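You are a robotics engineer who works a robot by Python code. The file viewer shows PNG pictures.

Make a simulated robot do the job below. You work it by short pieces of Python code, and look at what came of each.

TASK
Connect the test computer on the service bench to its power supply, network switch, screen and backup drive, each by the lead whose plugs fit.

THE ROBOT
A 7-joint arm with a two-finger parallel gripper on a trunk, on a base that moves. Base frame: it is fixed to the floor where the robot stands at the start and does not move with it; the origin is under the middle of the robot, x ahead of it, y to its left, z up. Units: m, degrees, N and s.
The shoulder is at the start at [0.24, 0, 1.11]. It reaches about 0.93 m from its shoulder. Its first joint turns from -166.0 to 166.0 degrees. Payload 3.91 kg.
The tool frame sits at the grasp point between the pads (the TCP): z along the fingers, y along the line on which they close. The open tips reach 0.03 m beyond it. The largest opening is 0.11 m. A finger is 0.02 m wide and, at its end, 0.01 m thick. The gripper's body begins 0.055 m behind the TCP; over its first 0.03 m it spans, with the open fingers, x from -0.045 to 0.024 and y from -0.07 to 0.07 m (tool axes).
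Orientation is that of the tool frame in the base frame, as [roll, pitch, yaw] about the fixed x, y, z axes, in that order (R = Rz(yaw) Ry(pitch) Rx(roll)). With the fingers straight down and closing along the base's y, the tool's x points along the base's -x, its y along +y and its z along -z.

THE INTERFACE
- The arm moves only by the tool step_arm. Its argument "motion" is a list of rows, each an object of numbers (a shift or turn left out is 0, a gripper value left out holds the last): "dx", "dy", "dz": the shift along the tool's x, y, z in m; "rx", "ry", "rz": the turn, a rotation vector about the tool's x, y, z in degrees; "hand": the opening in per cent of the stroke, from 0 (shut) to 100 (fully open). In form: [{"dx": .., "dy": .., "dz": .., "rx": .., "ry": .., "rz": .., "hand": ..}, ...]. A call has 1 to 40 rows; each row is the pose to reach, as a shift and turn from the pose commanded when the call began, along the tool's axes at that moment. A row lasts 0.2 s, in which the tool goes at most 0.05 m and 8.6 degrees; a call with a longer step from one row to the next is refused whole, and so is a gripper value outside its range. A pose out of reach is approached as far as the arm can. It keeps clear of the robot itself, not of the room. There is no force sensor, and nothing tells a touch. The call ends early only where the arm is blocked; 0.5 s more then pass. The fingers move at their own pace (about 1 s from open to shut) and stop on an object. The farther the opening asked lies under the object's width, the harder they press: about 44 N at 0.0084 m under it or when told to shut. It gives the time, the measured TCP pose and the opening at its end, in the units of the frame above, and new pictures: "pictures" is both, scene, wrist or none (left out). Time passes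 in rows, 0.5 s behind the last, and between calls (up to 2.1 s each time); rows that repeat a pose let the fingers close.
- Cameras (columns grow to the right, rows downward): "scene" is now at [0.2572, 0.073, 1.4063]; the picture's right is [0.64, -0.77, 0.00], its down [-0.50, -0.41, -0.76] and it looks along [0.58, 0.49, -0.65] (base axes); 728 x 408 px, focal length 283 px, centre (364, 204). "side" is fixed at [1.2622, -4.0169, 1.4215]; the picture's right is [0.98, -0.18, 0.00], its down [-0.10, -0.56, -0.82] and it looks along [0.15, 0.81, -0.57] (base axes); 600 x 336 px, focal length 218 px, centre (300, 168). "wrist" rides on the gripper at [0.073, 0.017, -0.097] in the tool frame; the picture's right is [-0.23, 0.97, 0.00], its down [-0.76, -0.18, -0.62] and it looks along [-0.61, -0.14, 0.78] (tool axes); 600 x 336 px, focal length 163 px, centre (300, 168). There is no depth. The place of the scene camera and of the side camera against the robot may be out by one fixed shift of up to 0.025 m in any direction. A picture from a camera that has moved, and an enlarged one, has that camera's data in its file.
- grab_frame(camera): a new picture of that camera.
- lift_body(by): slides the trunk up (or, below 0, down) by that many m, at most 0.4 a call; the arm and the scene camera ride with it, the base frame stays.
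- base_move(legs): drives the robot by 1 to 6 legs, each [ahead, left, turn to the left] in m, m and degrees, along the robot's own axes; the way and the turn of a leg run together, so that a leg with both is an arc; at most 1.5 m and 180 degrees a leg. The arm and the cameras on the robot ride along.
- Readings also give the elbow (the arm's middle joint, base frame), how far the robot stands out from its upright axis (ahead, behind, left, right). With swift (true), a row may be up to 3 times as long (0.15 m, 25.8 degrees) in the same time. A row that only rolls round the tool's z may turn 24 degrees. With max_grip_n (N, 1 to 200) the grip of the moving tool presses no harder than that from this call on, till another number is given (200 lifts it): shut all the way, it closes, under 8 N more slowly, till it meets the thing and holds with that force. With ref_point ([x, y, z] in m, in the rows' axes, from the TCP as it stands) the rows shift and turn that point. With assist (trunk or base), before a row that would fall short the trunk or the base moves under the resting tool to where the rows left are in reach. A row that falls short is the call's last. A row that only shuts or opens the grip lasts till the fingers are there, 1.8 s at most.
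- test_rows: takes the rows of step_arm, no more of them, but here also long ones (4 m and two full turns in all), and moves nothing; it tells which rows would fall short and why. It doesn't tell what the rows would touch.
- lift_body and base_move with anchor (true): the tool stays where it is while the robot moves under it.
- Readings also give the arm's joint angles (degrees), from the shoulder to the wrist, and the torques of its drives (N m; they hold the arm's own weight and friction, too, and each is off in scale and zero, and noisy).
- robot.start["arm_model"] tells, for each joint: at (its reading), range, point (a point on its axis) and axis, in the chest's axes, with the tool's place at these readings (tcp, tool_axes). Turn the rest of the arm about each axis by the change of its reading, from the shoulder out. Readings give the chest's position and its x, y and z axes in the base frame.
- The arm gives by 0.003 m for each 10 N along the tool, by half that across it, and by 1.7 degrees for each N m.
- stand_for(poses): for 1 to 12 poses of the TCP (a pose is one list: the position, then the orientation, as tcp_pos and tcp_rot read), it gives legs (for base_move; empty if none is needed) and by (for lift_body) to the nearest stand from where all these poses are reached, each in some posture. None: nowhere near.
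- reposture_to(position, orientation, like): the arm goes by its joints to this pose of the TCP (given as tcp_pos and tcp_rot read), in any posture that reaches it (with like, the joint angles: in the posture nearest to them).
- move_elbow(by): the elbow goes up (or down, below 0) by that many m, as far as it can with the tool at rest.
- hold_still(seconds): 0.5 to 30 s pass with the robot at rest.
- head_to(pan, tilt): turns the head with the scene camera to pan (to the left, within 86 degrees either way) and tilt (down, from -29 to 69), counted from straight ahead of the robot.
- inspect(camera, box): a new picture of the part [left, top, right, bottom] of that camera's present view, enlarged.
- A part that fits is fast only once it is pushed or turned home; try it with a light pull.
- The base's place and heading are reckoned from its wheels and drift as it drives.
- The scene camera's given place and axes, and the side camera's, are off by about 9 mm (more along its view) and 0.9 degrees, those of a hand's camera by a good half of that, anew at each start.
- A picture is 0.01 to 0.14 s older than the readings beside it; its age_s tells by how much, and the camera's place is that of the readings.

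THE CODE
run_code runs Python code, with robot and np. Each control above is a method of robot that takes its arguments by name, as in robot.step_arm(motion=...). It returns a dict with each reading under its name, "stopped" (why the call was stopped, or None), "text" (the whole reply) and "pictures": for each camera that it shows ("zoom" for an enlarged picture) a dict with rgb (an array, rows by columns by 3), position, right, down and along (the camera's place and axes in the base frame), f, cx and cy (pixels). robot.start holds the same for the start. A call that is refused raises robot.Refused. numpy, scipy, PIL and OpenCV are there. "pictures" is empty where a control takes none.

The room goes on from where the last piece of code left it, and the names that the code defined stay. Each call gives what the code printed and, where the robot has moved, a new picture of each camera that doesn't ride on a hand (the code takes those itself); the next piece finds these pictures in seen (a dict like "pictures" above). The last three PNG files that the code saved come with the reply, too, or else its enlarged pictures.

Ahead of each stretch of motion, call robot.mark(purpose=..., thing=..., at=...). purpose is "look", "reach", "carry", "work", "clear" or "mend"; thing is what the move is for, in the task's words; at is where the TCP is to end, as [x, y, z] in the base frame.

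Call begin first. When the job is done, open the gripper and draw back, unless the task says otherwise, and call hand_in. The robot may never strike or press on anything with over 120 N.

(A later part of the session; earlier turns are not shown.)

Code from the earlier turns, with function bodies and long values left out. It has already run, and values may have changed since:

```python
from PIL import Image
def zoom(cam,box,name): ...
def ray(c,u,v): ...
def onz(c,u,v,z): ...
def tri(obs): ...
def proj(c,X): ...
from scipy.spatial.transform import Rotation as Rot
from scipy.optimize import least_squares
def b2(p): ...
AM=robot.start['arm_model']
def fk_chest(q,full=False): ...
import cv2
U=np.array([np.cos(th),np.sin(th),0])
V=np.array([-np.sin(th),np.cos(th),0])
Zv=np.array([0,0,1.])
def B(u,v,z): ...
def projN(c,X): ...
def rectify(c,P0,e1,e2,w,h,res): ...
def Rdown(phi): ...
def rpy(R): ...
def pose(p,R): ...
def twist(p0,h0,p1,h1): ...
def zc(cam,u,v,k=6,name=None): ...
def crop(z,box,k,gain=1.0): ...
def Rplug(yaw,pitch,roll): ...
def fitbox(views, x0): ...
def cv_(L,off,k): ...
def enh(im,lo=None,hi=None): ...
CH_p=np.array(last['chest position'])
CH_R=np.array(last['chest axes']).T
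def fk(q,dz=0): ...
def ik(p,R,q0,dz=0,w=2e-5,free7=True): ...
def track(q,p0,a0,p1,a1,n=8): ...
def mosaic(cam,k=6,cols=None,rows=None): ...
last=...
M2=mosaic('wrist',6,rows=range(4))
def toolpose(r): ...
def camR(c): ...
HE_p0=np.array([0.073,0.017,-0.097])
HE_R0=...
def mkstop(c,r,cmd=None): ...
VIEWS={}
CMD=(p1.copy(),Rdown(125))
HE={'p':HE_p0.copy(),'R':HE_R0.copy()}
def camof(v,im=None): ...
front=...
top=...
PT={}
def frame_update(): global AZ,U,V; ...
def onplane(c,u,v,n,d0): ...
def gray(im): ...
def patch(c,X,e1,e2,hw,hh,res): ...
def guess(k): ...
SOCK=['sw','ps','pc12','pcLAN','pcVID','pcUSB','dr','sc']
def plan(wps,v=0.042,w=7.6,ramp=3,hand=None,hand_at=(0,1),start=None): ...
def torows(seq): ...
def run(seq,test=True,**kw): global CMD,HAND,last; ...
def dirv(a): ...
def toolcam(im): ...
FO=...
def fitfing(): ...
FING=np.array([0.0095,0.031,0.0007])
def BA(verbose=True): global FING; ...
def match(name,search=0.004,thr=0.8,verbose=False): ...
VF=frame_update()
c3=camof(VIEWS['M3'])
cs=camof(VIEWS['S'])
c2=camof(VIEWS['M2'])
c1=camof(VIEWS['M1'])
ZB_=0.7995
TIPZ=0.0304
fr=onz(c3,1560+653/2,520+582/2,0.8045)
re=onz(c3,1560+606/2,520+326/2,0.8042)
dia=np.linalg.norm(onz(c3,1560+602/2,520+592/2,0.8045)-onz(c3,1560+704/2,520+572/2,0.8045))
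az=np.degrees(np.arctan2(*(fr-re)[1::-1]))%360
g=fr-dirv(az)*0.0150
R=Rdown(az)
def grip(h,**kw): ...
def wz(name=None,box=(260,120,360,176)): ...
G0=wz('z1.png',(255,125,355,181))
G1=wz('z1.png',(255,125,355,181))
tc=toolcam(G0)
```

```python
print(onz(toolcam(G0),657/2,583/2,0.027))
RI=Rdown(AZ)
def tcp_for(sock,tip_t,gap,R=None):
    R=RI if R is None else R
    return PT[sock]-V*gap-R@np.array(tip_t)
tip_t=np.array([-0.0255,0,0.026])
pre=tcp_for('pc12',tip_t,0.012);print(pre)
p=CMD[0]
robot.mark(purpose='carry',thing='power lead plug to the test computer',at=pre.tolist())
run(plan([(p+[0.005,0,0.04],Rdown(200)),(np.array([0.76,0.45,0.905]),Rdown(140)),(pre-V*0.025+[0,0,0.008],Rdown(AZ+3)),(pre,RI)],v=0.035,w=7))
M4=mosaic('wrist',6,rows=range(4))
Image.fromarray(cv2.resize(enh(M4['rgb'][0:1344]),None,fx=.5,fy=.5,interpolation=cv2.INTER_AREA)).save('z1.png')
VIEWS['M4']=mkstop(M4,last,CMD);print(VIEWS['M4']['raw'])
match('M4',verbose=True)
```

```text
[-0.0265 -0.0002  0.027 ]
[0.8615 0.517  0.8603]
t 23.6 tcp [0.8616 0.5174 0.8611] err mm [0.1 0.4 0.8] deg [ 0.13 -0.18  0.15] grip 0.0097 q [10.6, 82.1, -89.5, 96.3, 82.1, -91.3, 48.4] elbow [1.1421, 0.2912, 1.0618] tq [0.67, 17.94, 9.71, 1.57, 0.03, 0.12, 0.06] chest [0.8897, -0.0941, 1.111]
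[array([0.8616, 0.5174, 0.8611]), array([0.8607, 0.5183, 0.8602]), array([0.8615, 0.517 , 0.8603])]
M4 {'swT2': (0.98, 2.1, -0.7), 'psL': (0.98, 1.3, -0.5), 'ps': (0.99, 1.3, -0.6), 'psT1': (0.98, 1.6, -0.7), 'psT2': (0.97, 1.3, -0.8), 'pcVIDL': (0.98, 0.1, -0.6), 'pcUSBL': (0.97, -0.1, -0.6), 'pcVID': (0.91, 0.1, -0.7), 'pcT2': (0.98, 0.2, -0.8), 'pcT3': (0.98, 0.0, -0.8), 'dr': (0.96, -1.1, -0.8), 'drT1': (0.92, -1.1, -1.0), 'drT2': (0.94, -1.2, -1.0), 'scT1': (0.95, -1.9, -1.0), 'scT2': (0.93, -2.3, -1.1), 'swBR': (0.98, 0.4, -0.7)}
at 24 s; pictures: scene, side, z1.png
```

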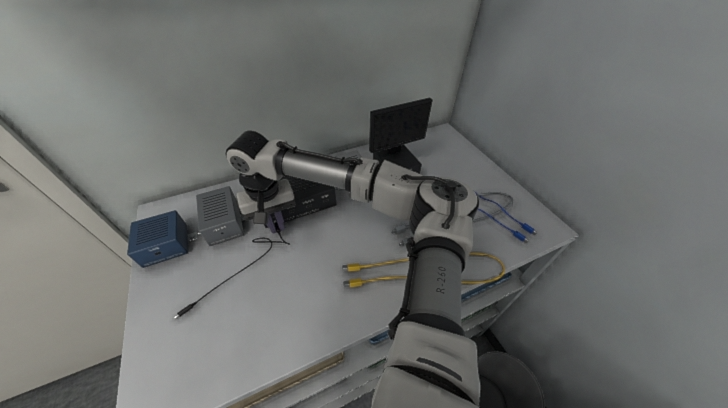

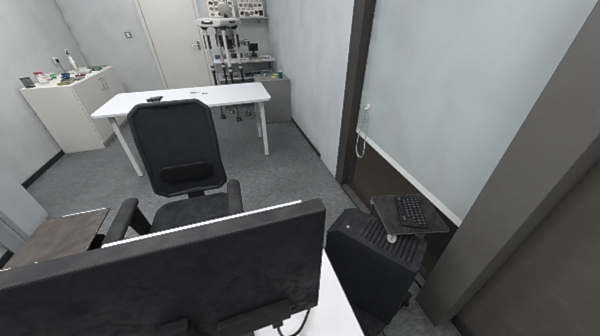

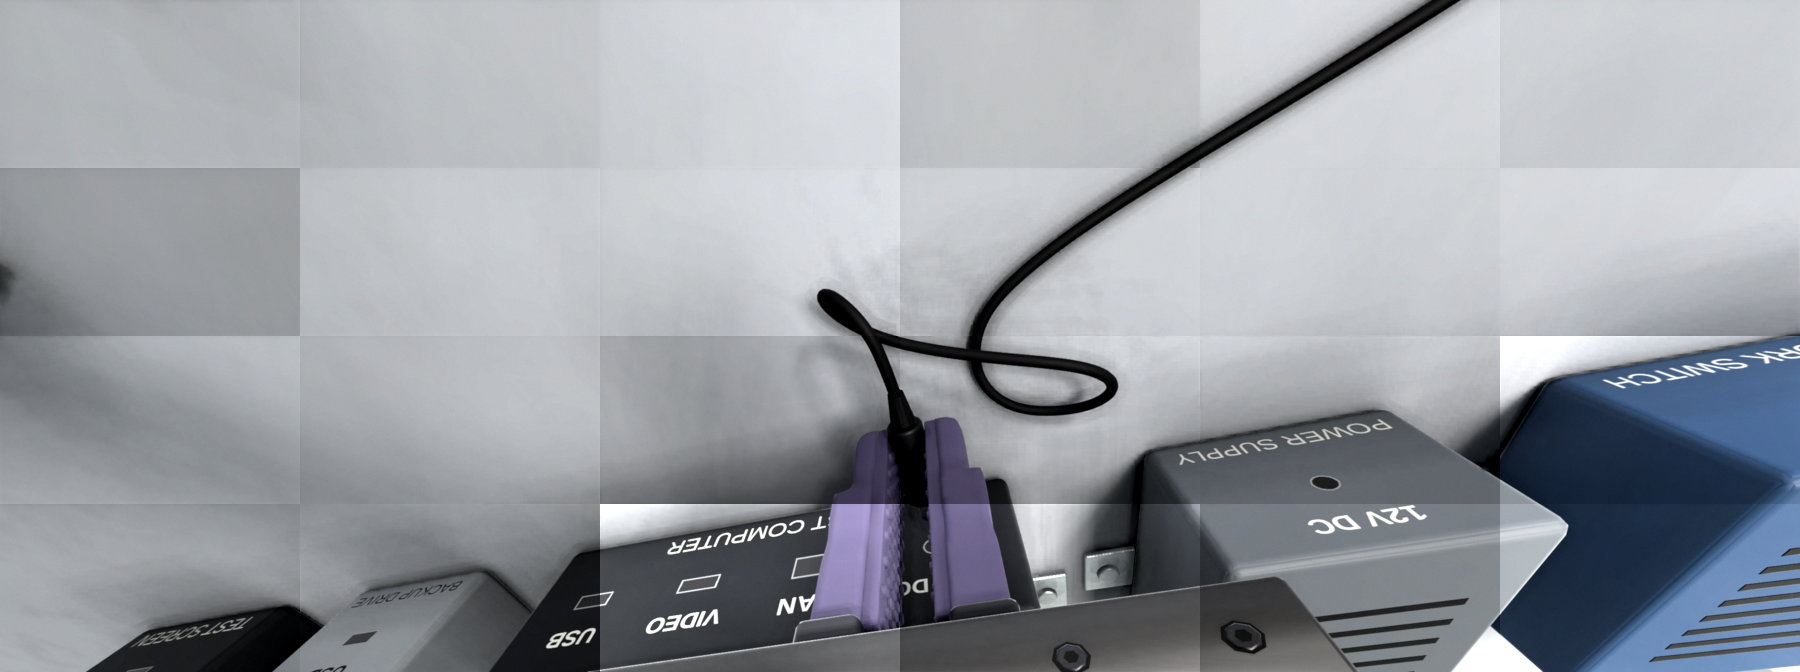

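```python
BA(False);VF=frame_update();match('M4',search=0.002);BA();VF=frame_update();print(AZ)
def sockcentre(k,views):
    out=[]
    for n in views:
        c=camof(VIEWS[n]);res=0.00005
        if k not in VIEWS[n]['obs']: continue
        hw,hh=(0.0055,0.0055) if k in('ps','pc12') else (0.0105,0.007)
        I=patch(c,PT[k],U,-Zv,hw+0.002,hh+0.002,res);I=cv2.GaussianBlur(I,(0,0),2)
        T=I[40:-40,40:-40][::-1,::-1].copy()
        m=cv2.matchTemplate(I,T,cv2.TM_CCOEFF_NORMED);j,i=np.unravel_index(m.argmax(),m.shape)
        out.append([(i-40)/2*res,-(j-40)/2*res,m.max()])
    return np.array(out)
SC={}
for k in SOCK:
    o=sockcentre(k,list(VIEWS));print(k,np.round(o*[1e3,1e3,1],2).tolist())
    SC[k]=np.median(o[:,:2],0)
def sock(k): return PT[k]+SC[k][0]*U+SC[k][1]*Zv
print([round(sock(k)[2],4) for k in SOCK])
G2=wz(None,(255,125,355,181));G3=wz(None,(255,145,355,201))
a=enh(crop(G1,[200,0,420,336],3),0,160);b=enh(crop(G2,[200,0,420,336],3),0,120);c_=enh(crop(G3,[200,0,420,336],3),0,120)
Image.fromarray(np.hstack([a,b,c_])).save('z1.png')
z=zc('scene',275,225);Image.fromarray(enh(crop(z,[164,54,564,354],3),0,150)).save('z2.png')
```

```text
HE dp mm [ 8.9431 -0.3631 -3.5627] +- [0.4345 0.2528 1.976 ] dr [-0.1457 -0.5888 -0.1342] +- [0.0625 0.0779 0.0823] FING [ 9.4756 30.4149  0.7344]
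S 39 rms 0.04 max 0.22 [ 3.8 21.2  1.8] [ 0.01 -0.15 -0.8 ]
M1 22 rms 0.05 max 0.15 [ 0.3 -0.2 -0.2] [ 0.04 -0.02  0.  ]
M2 22 rms 0.05 max 0.13 [-0.1  0.4  0.2] [-0.01 -0.01  0.  ]
M3 8 rms 0.04 max 0.10 [ 0.1  0.2 -0.1] [ 0.02  0.02 -0.02]
M4 16 rms 0.02 max 0.06 [-0.3 -0.5  0.1] [-0.01  0.02  0.02]
sw [0.5936 0.5191 0.835 ] [0.8 0.7 2.1]
ps [0.7322 0.5374 0.8348] [0.6 0.7 2.1]
pc12 [0.8568 0.5543 0.8345] [0.5 0.7 2.1]
pcLAN [0.9022 0.5605 0.8348] [0.5 0.8 2.1]
pcVID [0.9478 0.5666 0.8346] [0.5 0.8 2.1]
pcUSB [0.9932 0.5726 0.8345] [0.5 0.8 2.1]
dr [1.1085 0.588  0.8342] [0.6 1.  2.2]
sc [1.2421 0.6057 0.8344] [0.8 1.2 2.2]
97.62254880331221
sw [[0.12, 0.35, 0.99], [0.1, 0.35, 0.99]]
ps [[-0.05, 0.48, 0.99], [-0.05, 0.48, 0.99], [-0.05, 0.48, 0.99]]
pc12 [[-0.1, 0.4, 1.0], [-0.1, 0.4, 1.0], [-0.12, 0.43, 1.0]]
pcLAN [[-0.02, 0.08, 0.99], [-0.02, 0.08, 1.0]]
pcVID [[-0.1, 0.28, 0.94], [-0.1, 0.25, 0.99], [-0.1, 0.28, 1.0]]
pcUSB [[0.02, 0.25, 0.99], [0.05, 0.23, 0.99], [0.05, 0.25, 0.99]]
dr [[-0.23, 0.48, 0.89], [-0.35, 0.5, 0.89], [-0.3, 0.5, 0.98], [-0.25, 0.5, 0.97]]
sc [[-0.3, 0.25, 0.98], [-0.3, 0.3, 1.0], [-0.3, 0.28, 0.99]]
[np.float64(0.8353), np.float64(0.8353), np.float64(0.8349), np.float64(0.8349), np.float64(0.8348), np.float64(0.8348), np.float64(0.8347), np.float64(0.8347)]
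at 24 s; pictures: z1.png, z2.png
```

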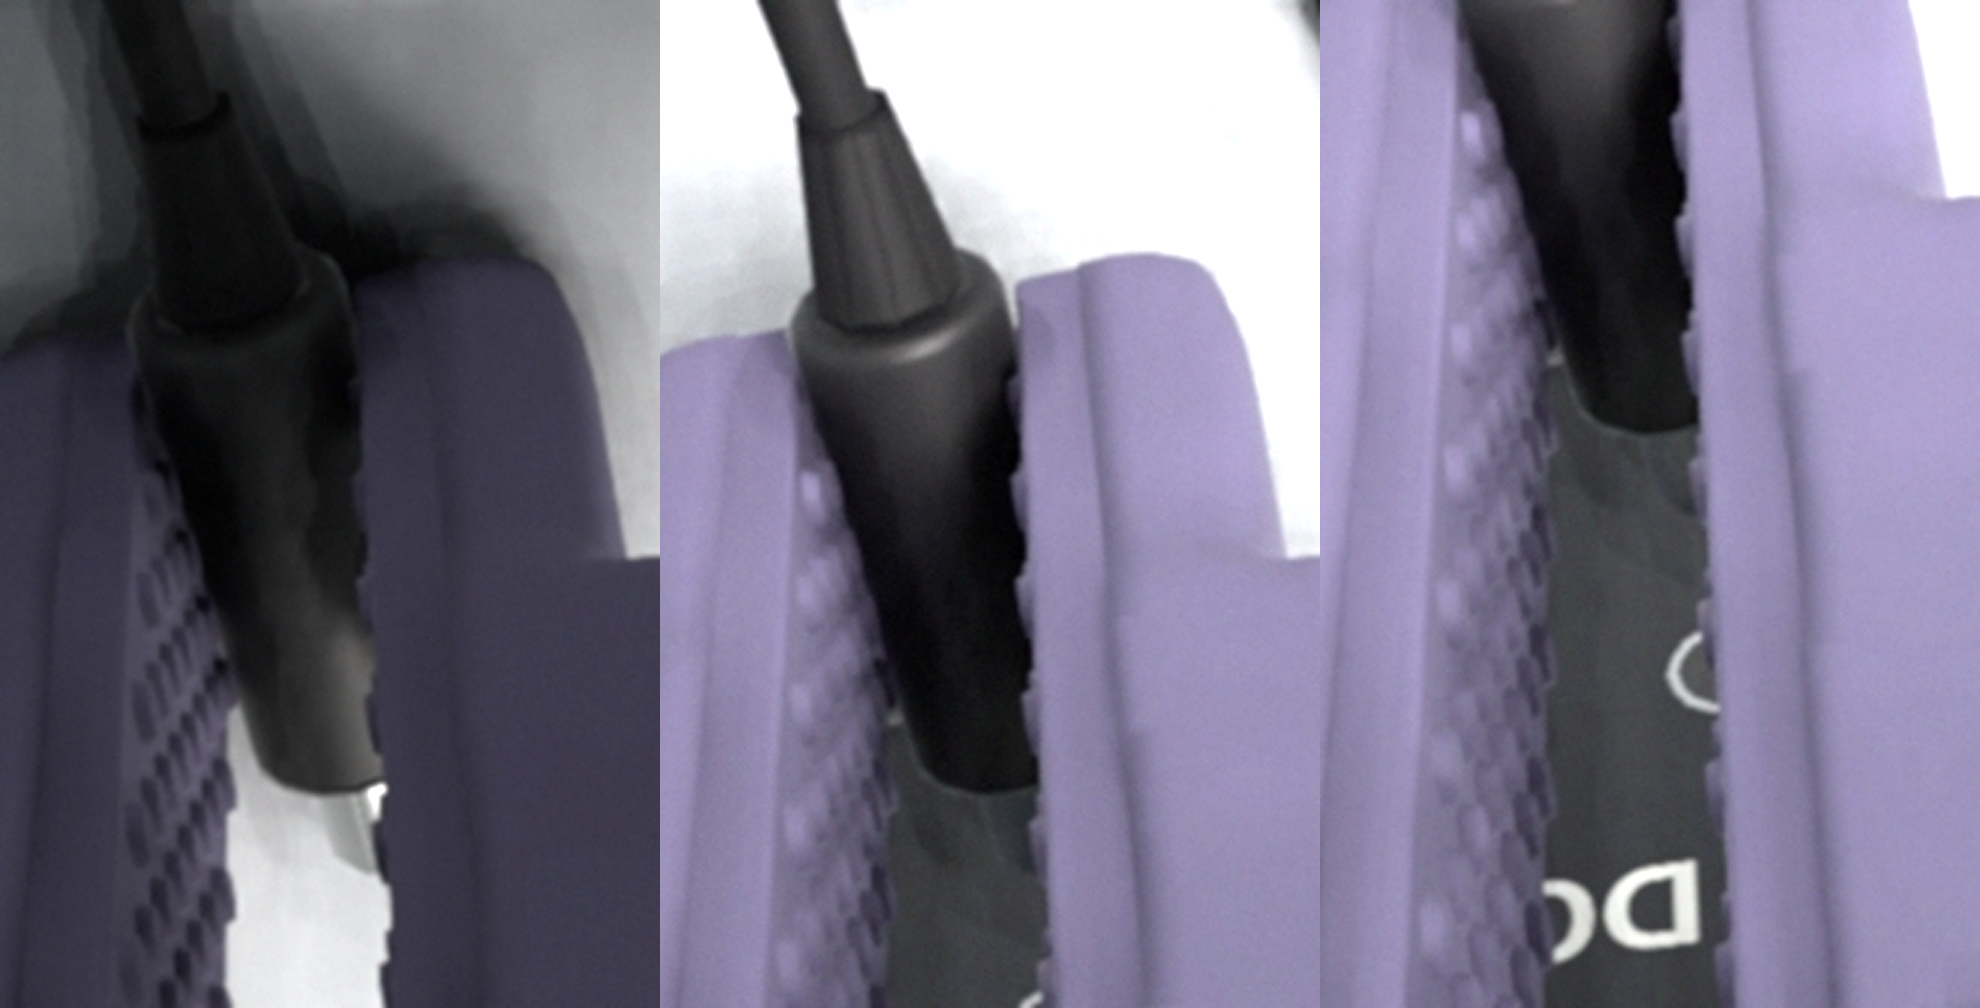

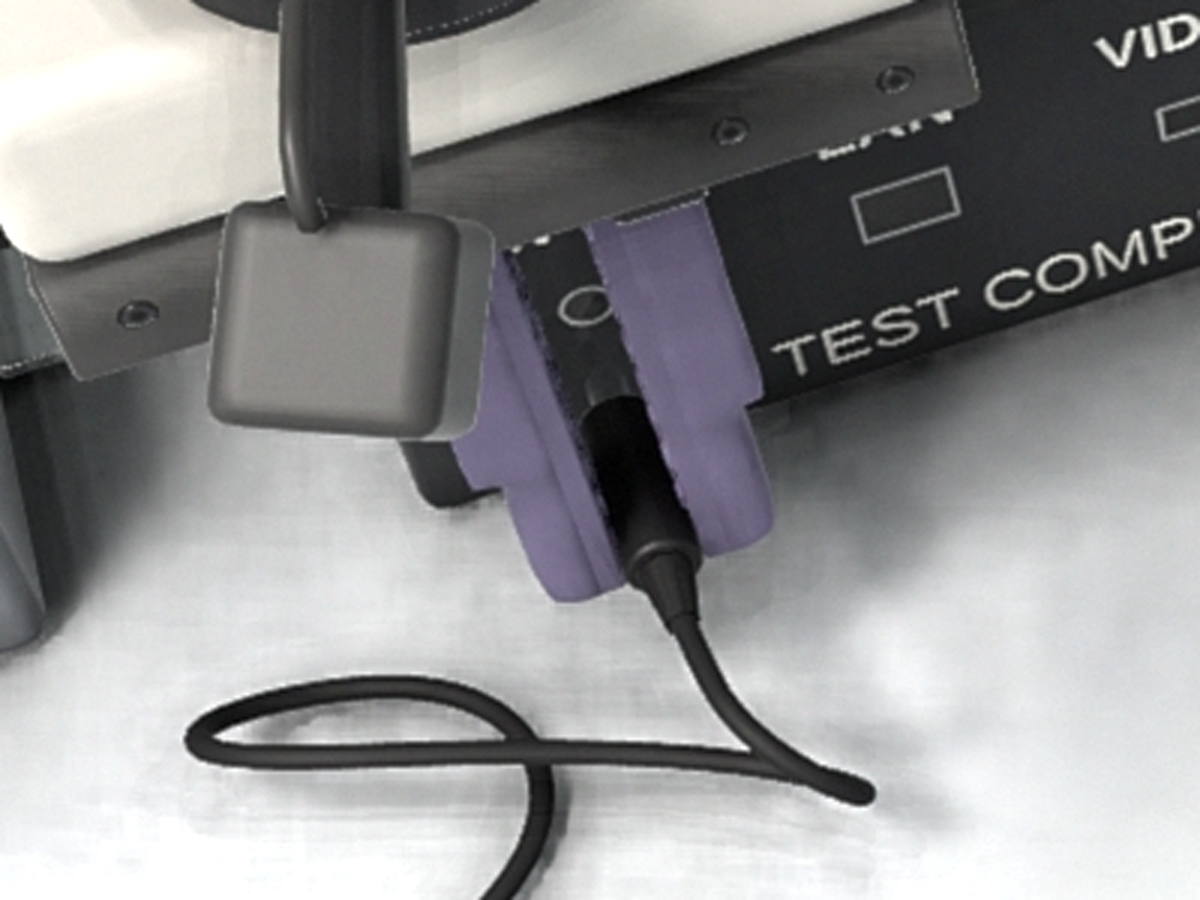

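```python
RI=Rdown(AZ)
def locate(z=None,rows=(2,3),cols=range(6),search=0.003,verbose=True):
    # tool pose from the wrist picture against the scene model
    M=mosaic('wrist',6,rows=rows,cols=cols) if z is None else z
    v=mkstop(M,last,CMD);VIEWS['_']=v
    for it,sr in enumerate((search,0.0015)):
        match('_',search=sr,thr=0.88)
        ks=[k for k in v['obs'] if k in PT]
        if len(ks)<3: print('few features',ks);break
        X=np.array([PT[k] for k in ks]);uv=np.array([v['obs'][k][0] for k in ks]);sg=np.array([v['obs'][k][1] for k in ks])
        def res(x):
            v['p']=v['p0']+x[:3];v['R']=v['R0']@Rot.from_rotvec(x[3:]).as_matrix()
            e=((projN(camof(v),X)-uv)/sg[:,None]).ravel()
            return np.r_[x[:3]/0.001,x[3:]/np.radians(.1),np.sign(e)*np.sqrt(2*(np.sqrt(1+e*e)-1))]
        s=least_squares(res,np.zeros(6),x_scale=1e-3);res(s.x)
    del VIEWS['_']
    if verbose and len(ks)>=3:
        e=projN(camof(v),X)-uv;d=v['p']-CMD[0]
        print('locate n',len(ks),'rms %.2f'%np.sqrt((e**2).mean()),'p-cmd UVZ mm',np.round(np.array([d@U,d@V,d[2]])*1e3,2),'rot UVZ',np.round(np.stack([U,V,Zv])@np.degrees(Rot.from_matrix(v['R']@CMD[1].T).as_rotvec()),2))
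    return v
def rel(v,k,pt):
    d=v['p']+v['R']@np.array(pt)-sock(k);return np.array([d@U,d@V,d[2]])
tip_t=np.array([-0.026,0,0.0258])
e=rel(VIEWS['M4'],'pc12',tip_t);print(e*1e3)
tgt=CMD[0]-e[0]*U-e[2]*Zv+(-0.001-e[1])*V
robot.mark(purpose='work',thing='power lead plug into the test computer',at=(tgt+V*0.0125).tolist())
run(plan([(tgt,RI)],v=0.006,ramp=2))
v=locate();print(rel(v,'pc12',tip_t)*1e3)
G3=wz(None,(255,145,355,201));a=enh(crop(G3,[230,40,400,250],4),0,120)
z=zc('scene',275,225);b=enh(crop(z,[310,120,415,225],8),0,120)
Image.fromarray(np.hstack([a,b])).save('z1.png')
```

```text
[ -0.7759 -11.3767  -0.089 ]
t 24.5 tcp [0.8605 0.5266 0.8597] err mm [-0.4 -0.8 -0.7] deg [ 0.13 -0.18  0.18] grip 0.0097 q [9.5, 82.1, -89.2, 93.9, 82.0, -91.3, 47.1] elbow [1.1358, 0.292, 1.0621] tq [0.13, 18.22, 9.65, 1.44, -0.01, 0.09, 0.02] chest [0.8896, -0.0941, 1.111]
locate n 15 rms 0.04 p-cmd UVZ mm [-0.95 -0.17  0.12] rot UVZ [ 0.09 -0.08  0.17]
[-0.3972 -1.3045 -0.1834]
at 25 s; pictures: scene, side, z1.png
```

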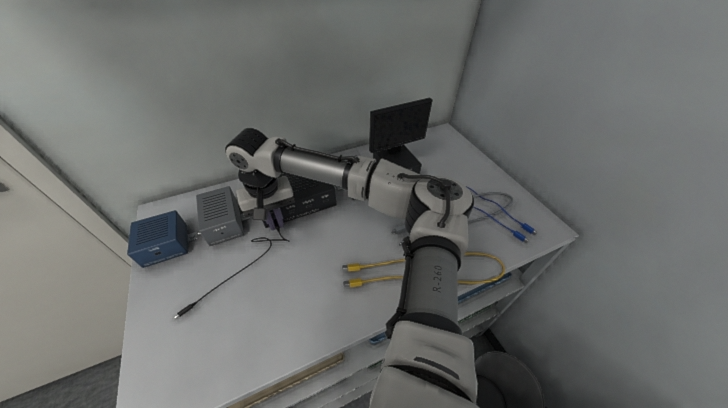

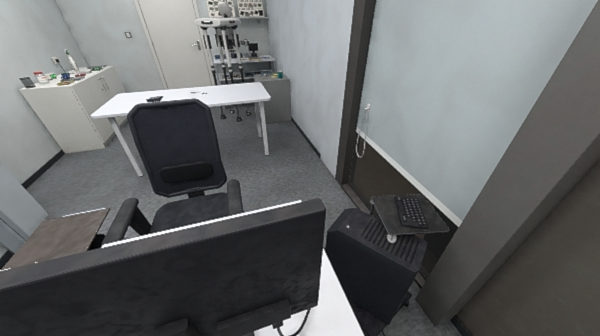

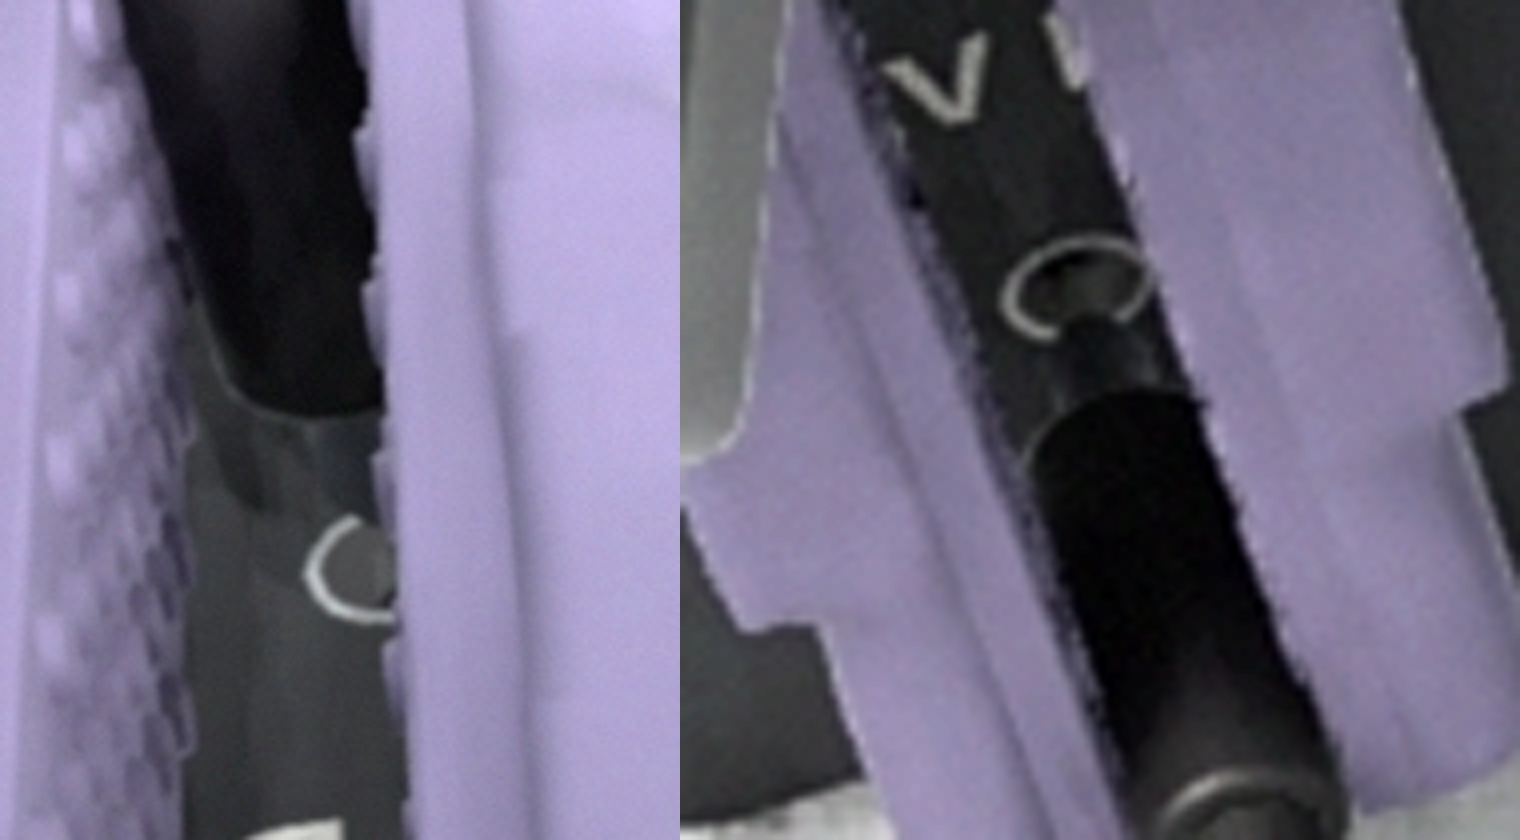

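```python
e=rel(v,'pc12',tip_t)
a=CMD[0]-e[0]*U-e[2]*Zv
run(plan([(a+V*0.002,RI),(a+V*(0.0104-e[1]+0.0015),RI)],v=0.003,ramp=1))
v=locate();print(rel(v,'pc12',tip_t)*1e3)
def look2(u=275,vv=225,lo=0,hi=130):
    G3=wz(None,(255,135,355,191));a=enh(crop(G3,[200,40,420,300],3),lo,hi)
    z=zc('scene',u,vv);b=enh(crop(z,[264,104,464,299],4),lo,hi)
    Image.fromarray(np.hstack([a,b])).save('z1.png');return G3,z
def scenepx(X): return proj(camof(VIEWS['S'],dict(rgb=None,f=283.1,cx=364,cy=204)),X)
G4,_=look2(*scenepx(sock('pc12')-0.01*V))
```

```text
t 25.9 tcp [0.8603 0.5381 0.8615] err mm [ 0.8 -2.4  0.9] deg [-0.38 -0.15  0.38] grip 0.0097 q [7.9, 82.1, -88.8, 90.7, 82.3, -91.6, 45.4] elbow [1.1263, 0.2974, 1.0621] tq [0.62, 20.22, 10.79, 0.08, -1.12, 1.13, 0.04] chest [0.8897, -0.0944, 1.111]
locate n 18 rms 0.29 p-cmd UVZ mm [-0.97 -2.24  0.31] rot UVZ [-0.37 -0.1   0.28]
[-0.0528  9.6158 -0.0275]
at 26 s; pictures: scene, side, z1.png
```

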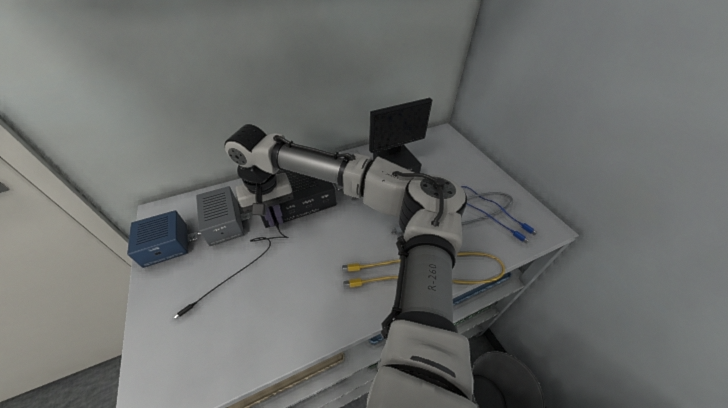

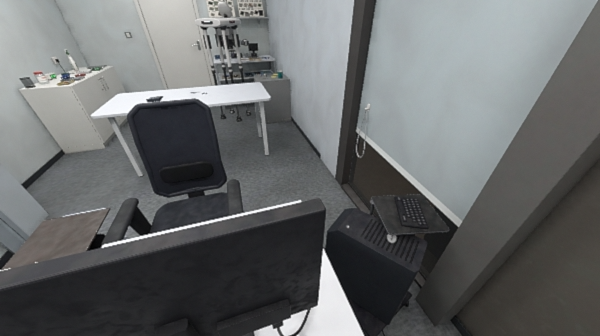

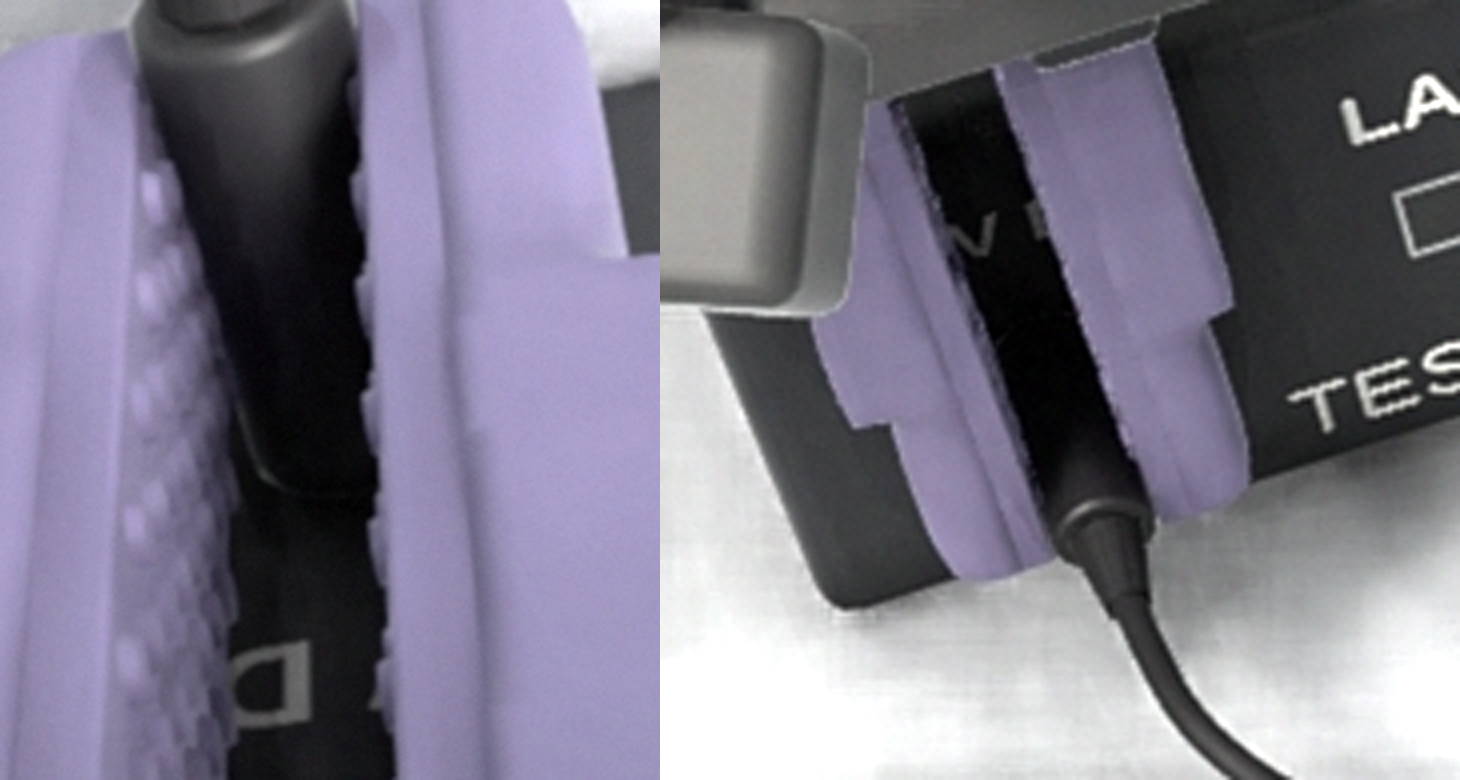

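```python
def jaxes(q):
    R=np.eye(3);t=np.zeros(3);out=[]
    for i in range(7):
        a=np.array(AM['axis'][i]);a=a/np.linalg.norm(a);p=np.array(AM['point'][i])
        out.append((CH_p+CH_R@(R@p+t),CH_R@R@a))
        Ri=Rot.from_rotvec(a*np.radians(q[i]-AM['at'][i])).as_matrix();t=R@(p-Ri@p)+t;R=R@Ri
    return out
def force(base,r=None,pt=(-0.015,0,0.026)):
    # force that the tool puts on the thing, bench axes
    r=last if r is None else r
    q=np.array(r['joint angles']);T,R,_=fk(q);X=T+R@np.array(pt)
    J=np.array([np.cross(a,X-p) for p,a in jaxes(q)]);w=1/np.array([.35,.4,.3,.3,.05,.05,.05])
    F=np.linalg.lstsq(J*w[:,None],(np.array(r['joint torques'])-base)*w,rcond=None)[0]
    return np.round([F@U,F@V,F[2]],1)
TQ0=np.array([0.4,18.2,9.65,1.5,0.01,0.1,0.04]);print(force(TQ0))
run(plan([(CMD[0]+V*0.003,RI)],v=0.002,ramp=1));print(force(TQ0))
v=locate();print(rel(v,'pc12',tip_t)*1e3)
G5,_=look2(*scenepx(sock('pc12')-0.01*V))
```

```text
[0.3 6.6 0.4]
t 26.5 tcp [0.8601 0.5397 0.8598] err mm [ 1.  -3.8 -0.8] deg [-0.48 -0.17  0.38] grip 0.0097 q [7.6, 82.1, -88.8, 90.2, 82.4, -91.6, 45.1] elbow [1.126, 0.3008, 1.0645] tq [0.64, 20.21, 11.54, -1.08, -1.66, 1.31, -0.03] chest [0.8896, -0.0946, 1.1111]
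[1.2 8.8 0.4]
locate n 18 rms 0.43 p-cmd UVZ mm [-0.93 -3.57  0.33] rot UVZ [-0.48 -0.05  0.32]
[-0.0621 11.2434 -0.0533]
at 27 s; pictures: scene, side, z1.png
```

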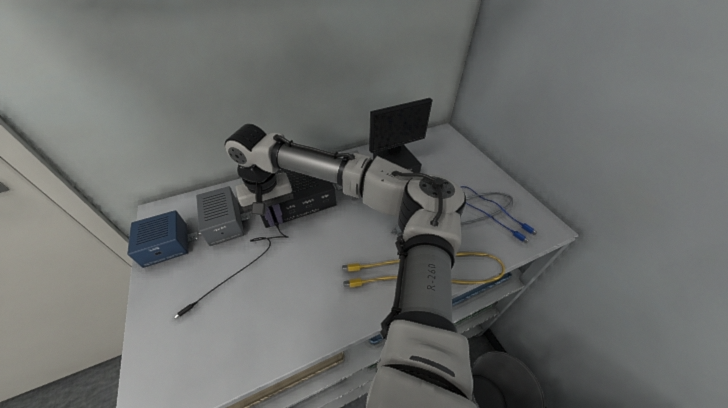

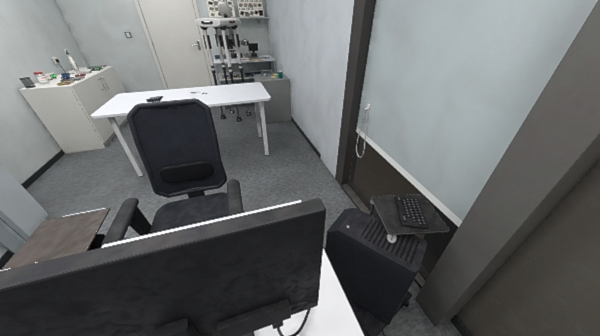

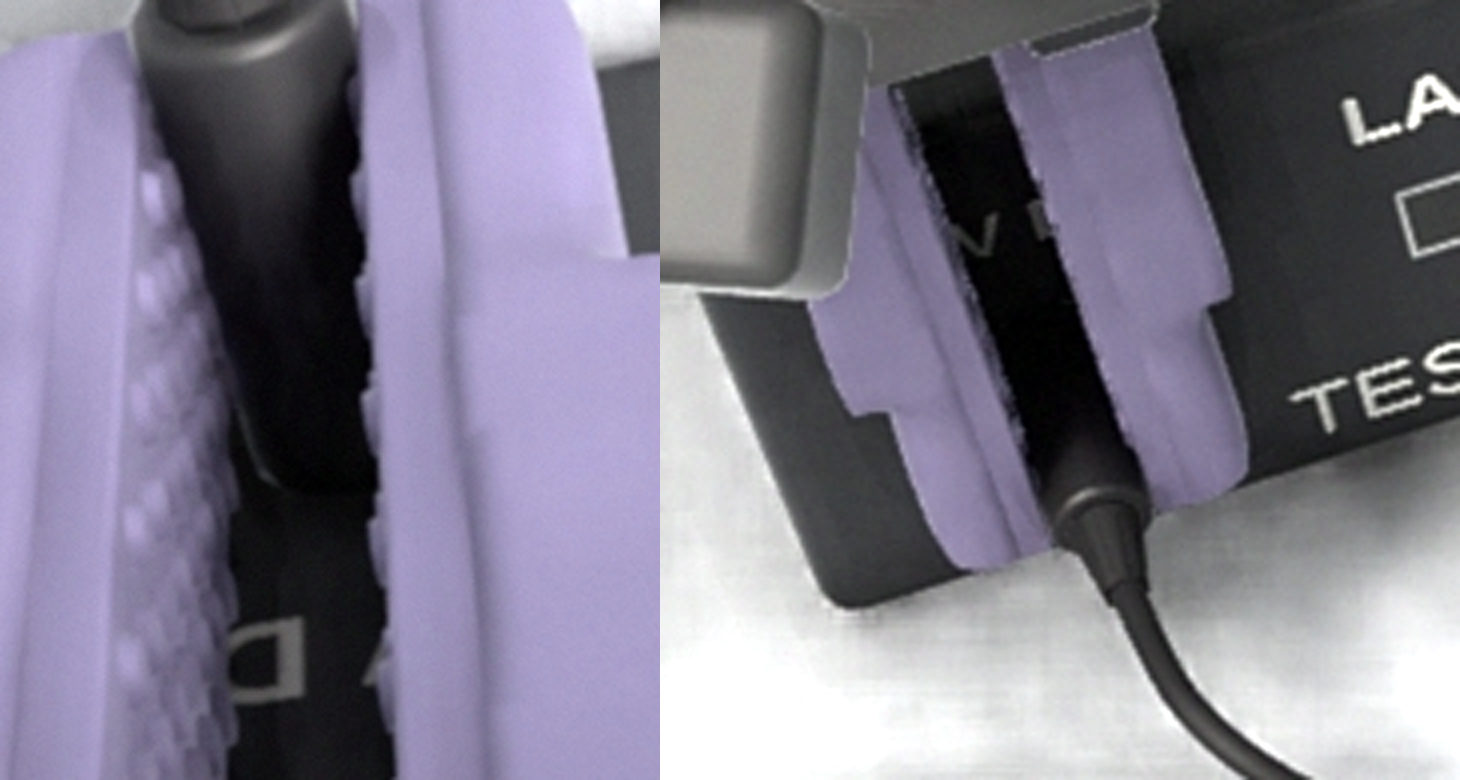

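```python
run(plan([(CMD[0]+V*0.003,RI)],v=0.002,ramp=1));print(force(TQ0))
v=locate();print(rel(v,'pc12',tip_t)*1e3)
G6,_=look2(*scenepx(sock('pc12')-0.01*V))
```

```text
t 27.1 tcp [0.86   0.5399 0.8599] err mm [ 1.3 -6.6 -0.7] deg [-0.98 -0.23  0.28] grip 0.0097 q [7.3, 82.1, -88.7, 89.6, 82.6, -92.0, 44.8] elbow [1.122, 0.2992, 1.0626] tq [0.08, 21.97, 13.12, -2.4, -2.8, 2.67, -0.04] chest [0.8908, -0.0967, 1.1114]
[ 0.6 16.5  0.8]
locate n 18 rms 0.38 p-cmd UVZ mm [-0.99 -6.4   0.43] rot UVZ [-0.8  -0.13  0.32]
[-0.0817 11.2599 -0.0945]
at 27 s; pictures: scene, side, z1.png
```

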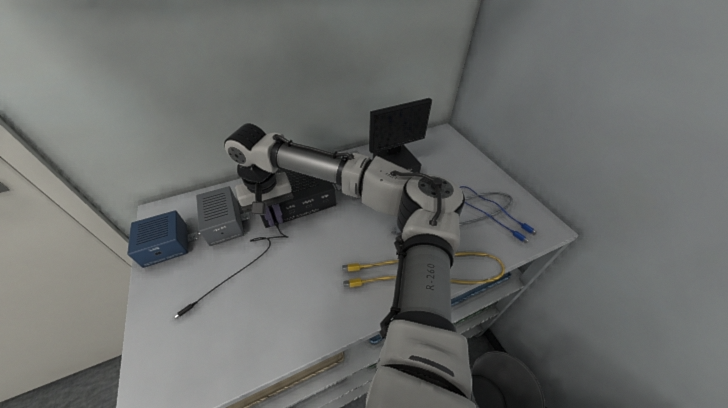

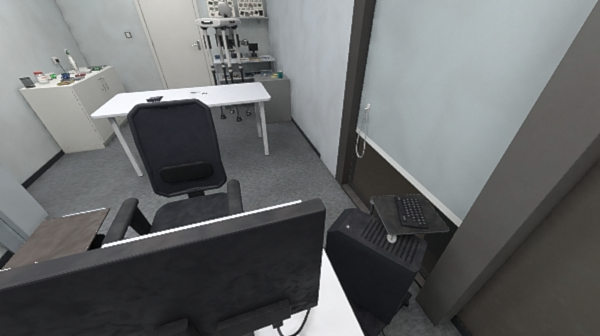

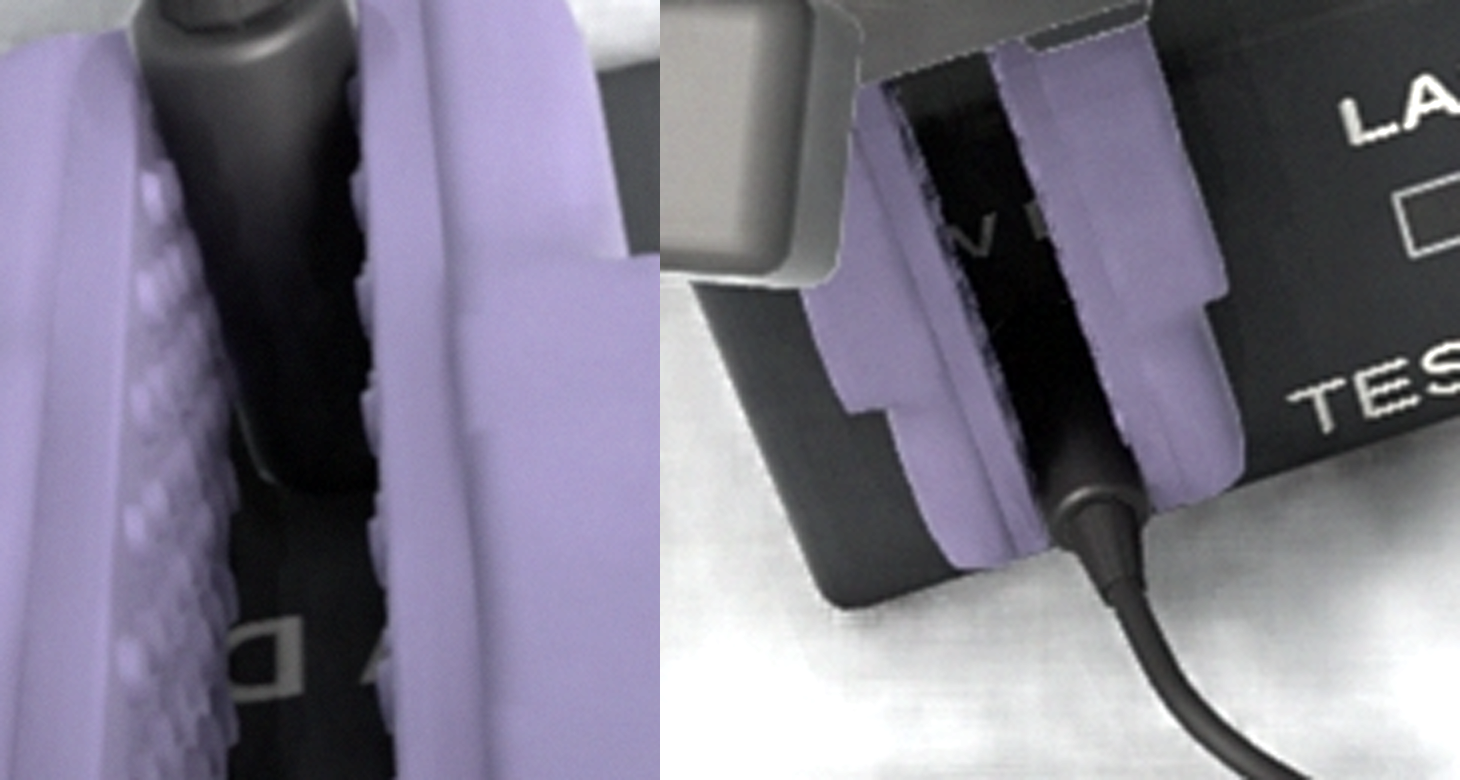

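```python
run(plan([(CMD[0]-V*0.0075,RI)],v=0.004,ramp=1));print(force(TQ0))
v=locate();print(rel(v,'pc12',tip_t)*1e3)
cs=camof(VIEWS['S'])
zk=zc('scene',215,285,k=4,name='z1.png')
```

```text
t 27.8 tcp [0.86   0.5395 0.8596] err mm [ 0.3  0.5 -1. ] deg [ 0.13 -0.18  0.18] grip 0.0097 q [8.0, 82.0, -88.7, 91.0, 81.8, -91.4, 45.7] elbow [1.1246, 0.2976, 1.0632] tq [0.24, 17.86, 9.41, 2.23, 0.52, -0.03, 0.01] chest [0.8907, -0.0954, 1.1114]
[-1.  -2.   0.3]
locate n 18 rms 0.38 p-cmd UVZ mm [-1.06  0.71  0.16] rot UVZ [ 0.03 -0.13  0.19]
[-0.091  11.2536  0.0121]
at 28 s; pictures: scene, side, z1.png
```

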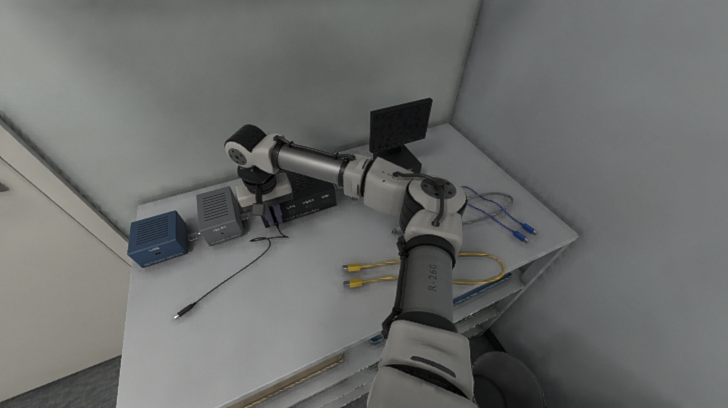

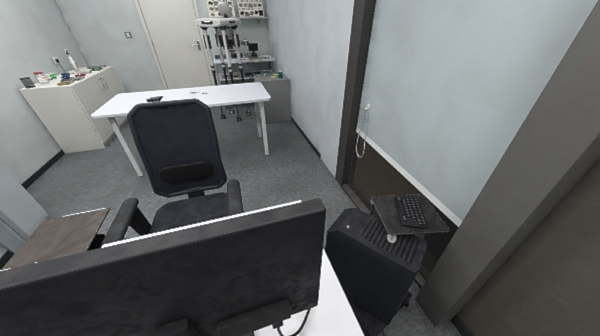

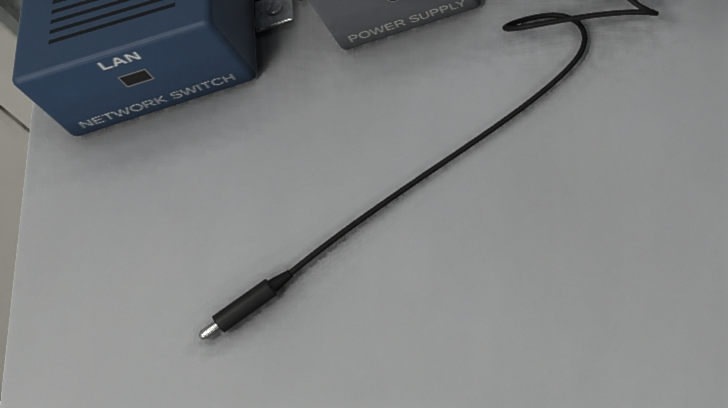

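```python
ZB_=0.7998
c=camof(VIEWS['S'],zk)
fr=onz(c,218.5,322,0.805);re=onz(c,268.5,288,0.805);tp=onz(c,201,336,0.805);rl=onz(c,291,274,0.804)
az=np.degrees(np.arctan2(*(tp-rl)[1::-1]))%360;print(fr,re,tp,rl,az)
g=(fr+re)/2-dirv(az)*0.001;g[2]=ZB_+TIPZ+0.0006;R=Rdown(az)
robot.mark(purpose='clear',thing='power lead plug in the test computer',at=(CMD[0]+[0,0,0.04]).tolist())
grip(30)
p=CMD[0]
robot.mark(purpose='reach',thing='power lead, second plug',at=g.tolist())
run(plan([(p-V*0.004+[0,0,0.035],RI),(np.array([0.78,0.455,0.915]),Rdown(145)),(g+[0,0,0.04],Rdown(az-3)),(g,R)],v=0.035,w=7.5))
G0=wz('z1.png',(255,125,355,181))
z=zc('scene',270,230);Image.fromarray(enh(crop(z,[164,54,564,354],3),0,150)).save('z2.png')
```

```text
[0.6419 0.3714 0.805 ] [0.6647 0.3832 0.805 ] [0.6343 0.3662 0.805 ] [0.6748 0.3885 0.804 ] 208.77223985976198
t 28.6 tcp [0.8587 0.5392 0.8619] err mm [-1.   0.2  1.3] deg [ 0.   -0.    0.28] grip 0.0328 q [8.0, 81.9, -88.6, 91.0, 81.9, -91.5, 45.7] elbow [1.1275, 0.2959, 1.0612] tq [0.56, 18.58, 9.58, 1.15, 0.15, 0.05, -0.02] chest [0.8906, -0.0958, 1.1115]
t 32.8 tcp [0.6527 0.3785 0.8297] err mm [-1.5  0.7 -1.1] deg [ 0.1  -0.18 -0.07] grip 0.0328 q [-11.8, 81.2, -94.7, 106.7, 80.1, -88.2, -28.9] elbow [1.0122, 0.3404, 1.0509] tq [0.58, 16.06, 9.51, 1.59, 0.0, 0.1, 0.03] chest [0.8906, -0.0958, 1.1117]
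at 33 s; pictures: scene, side, z1.png, z2.png
```

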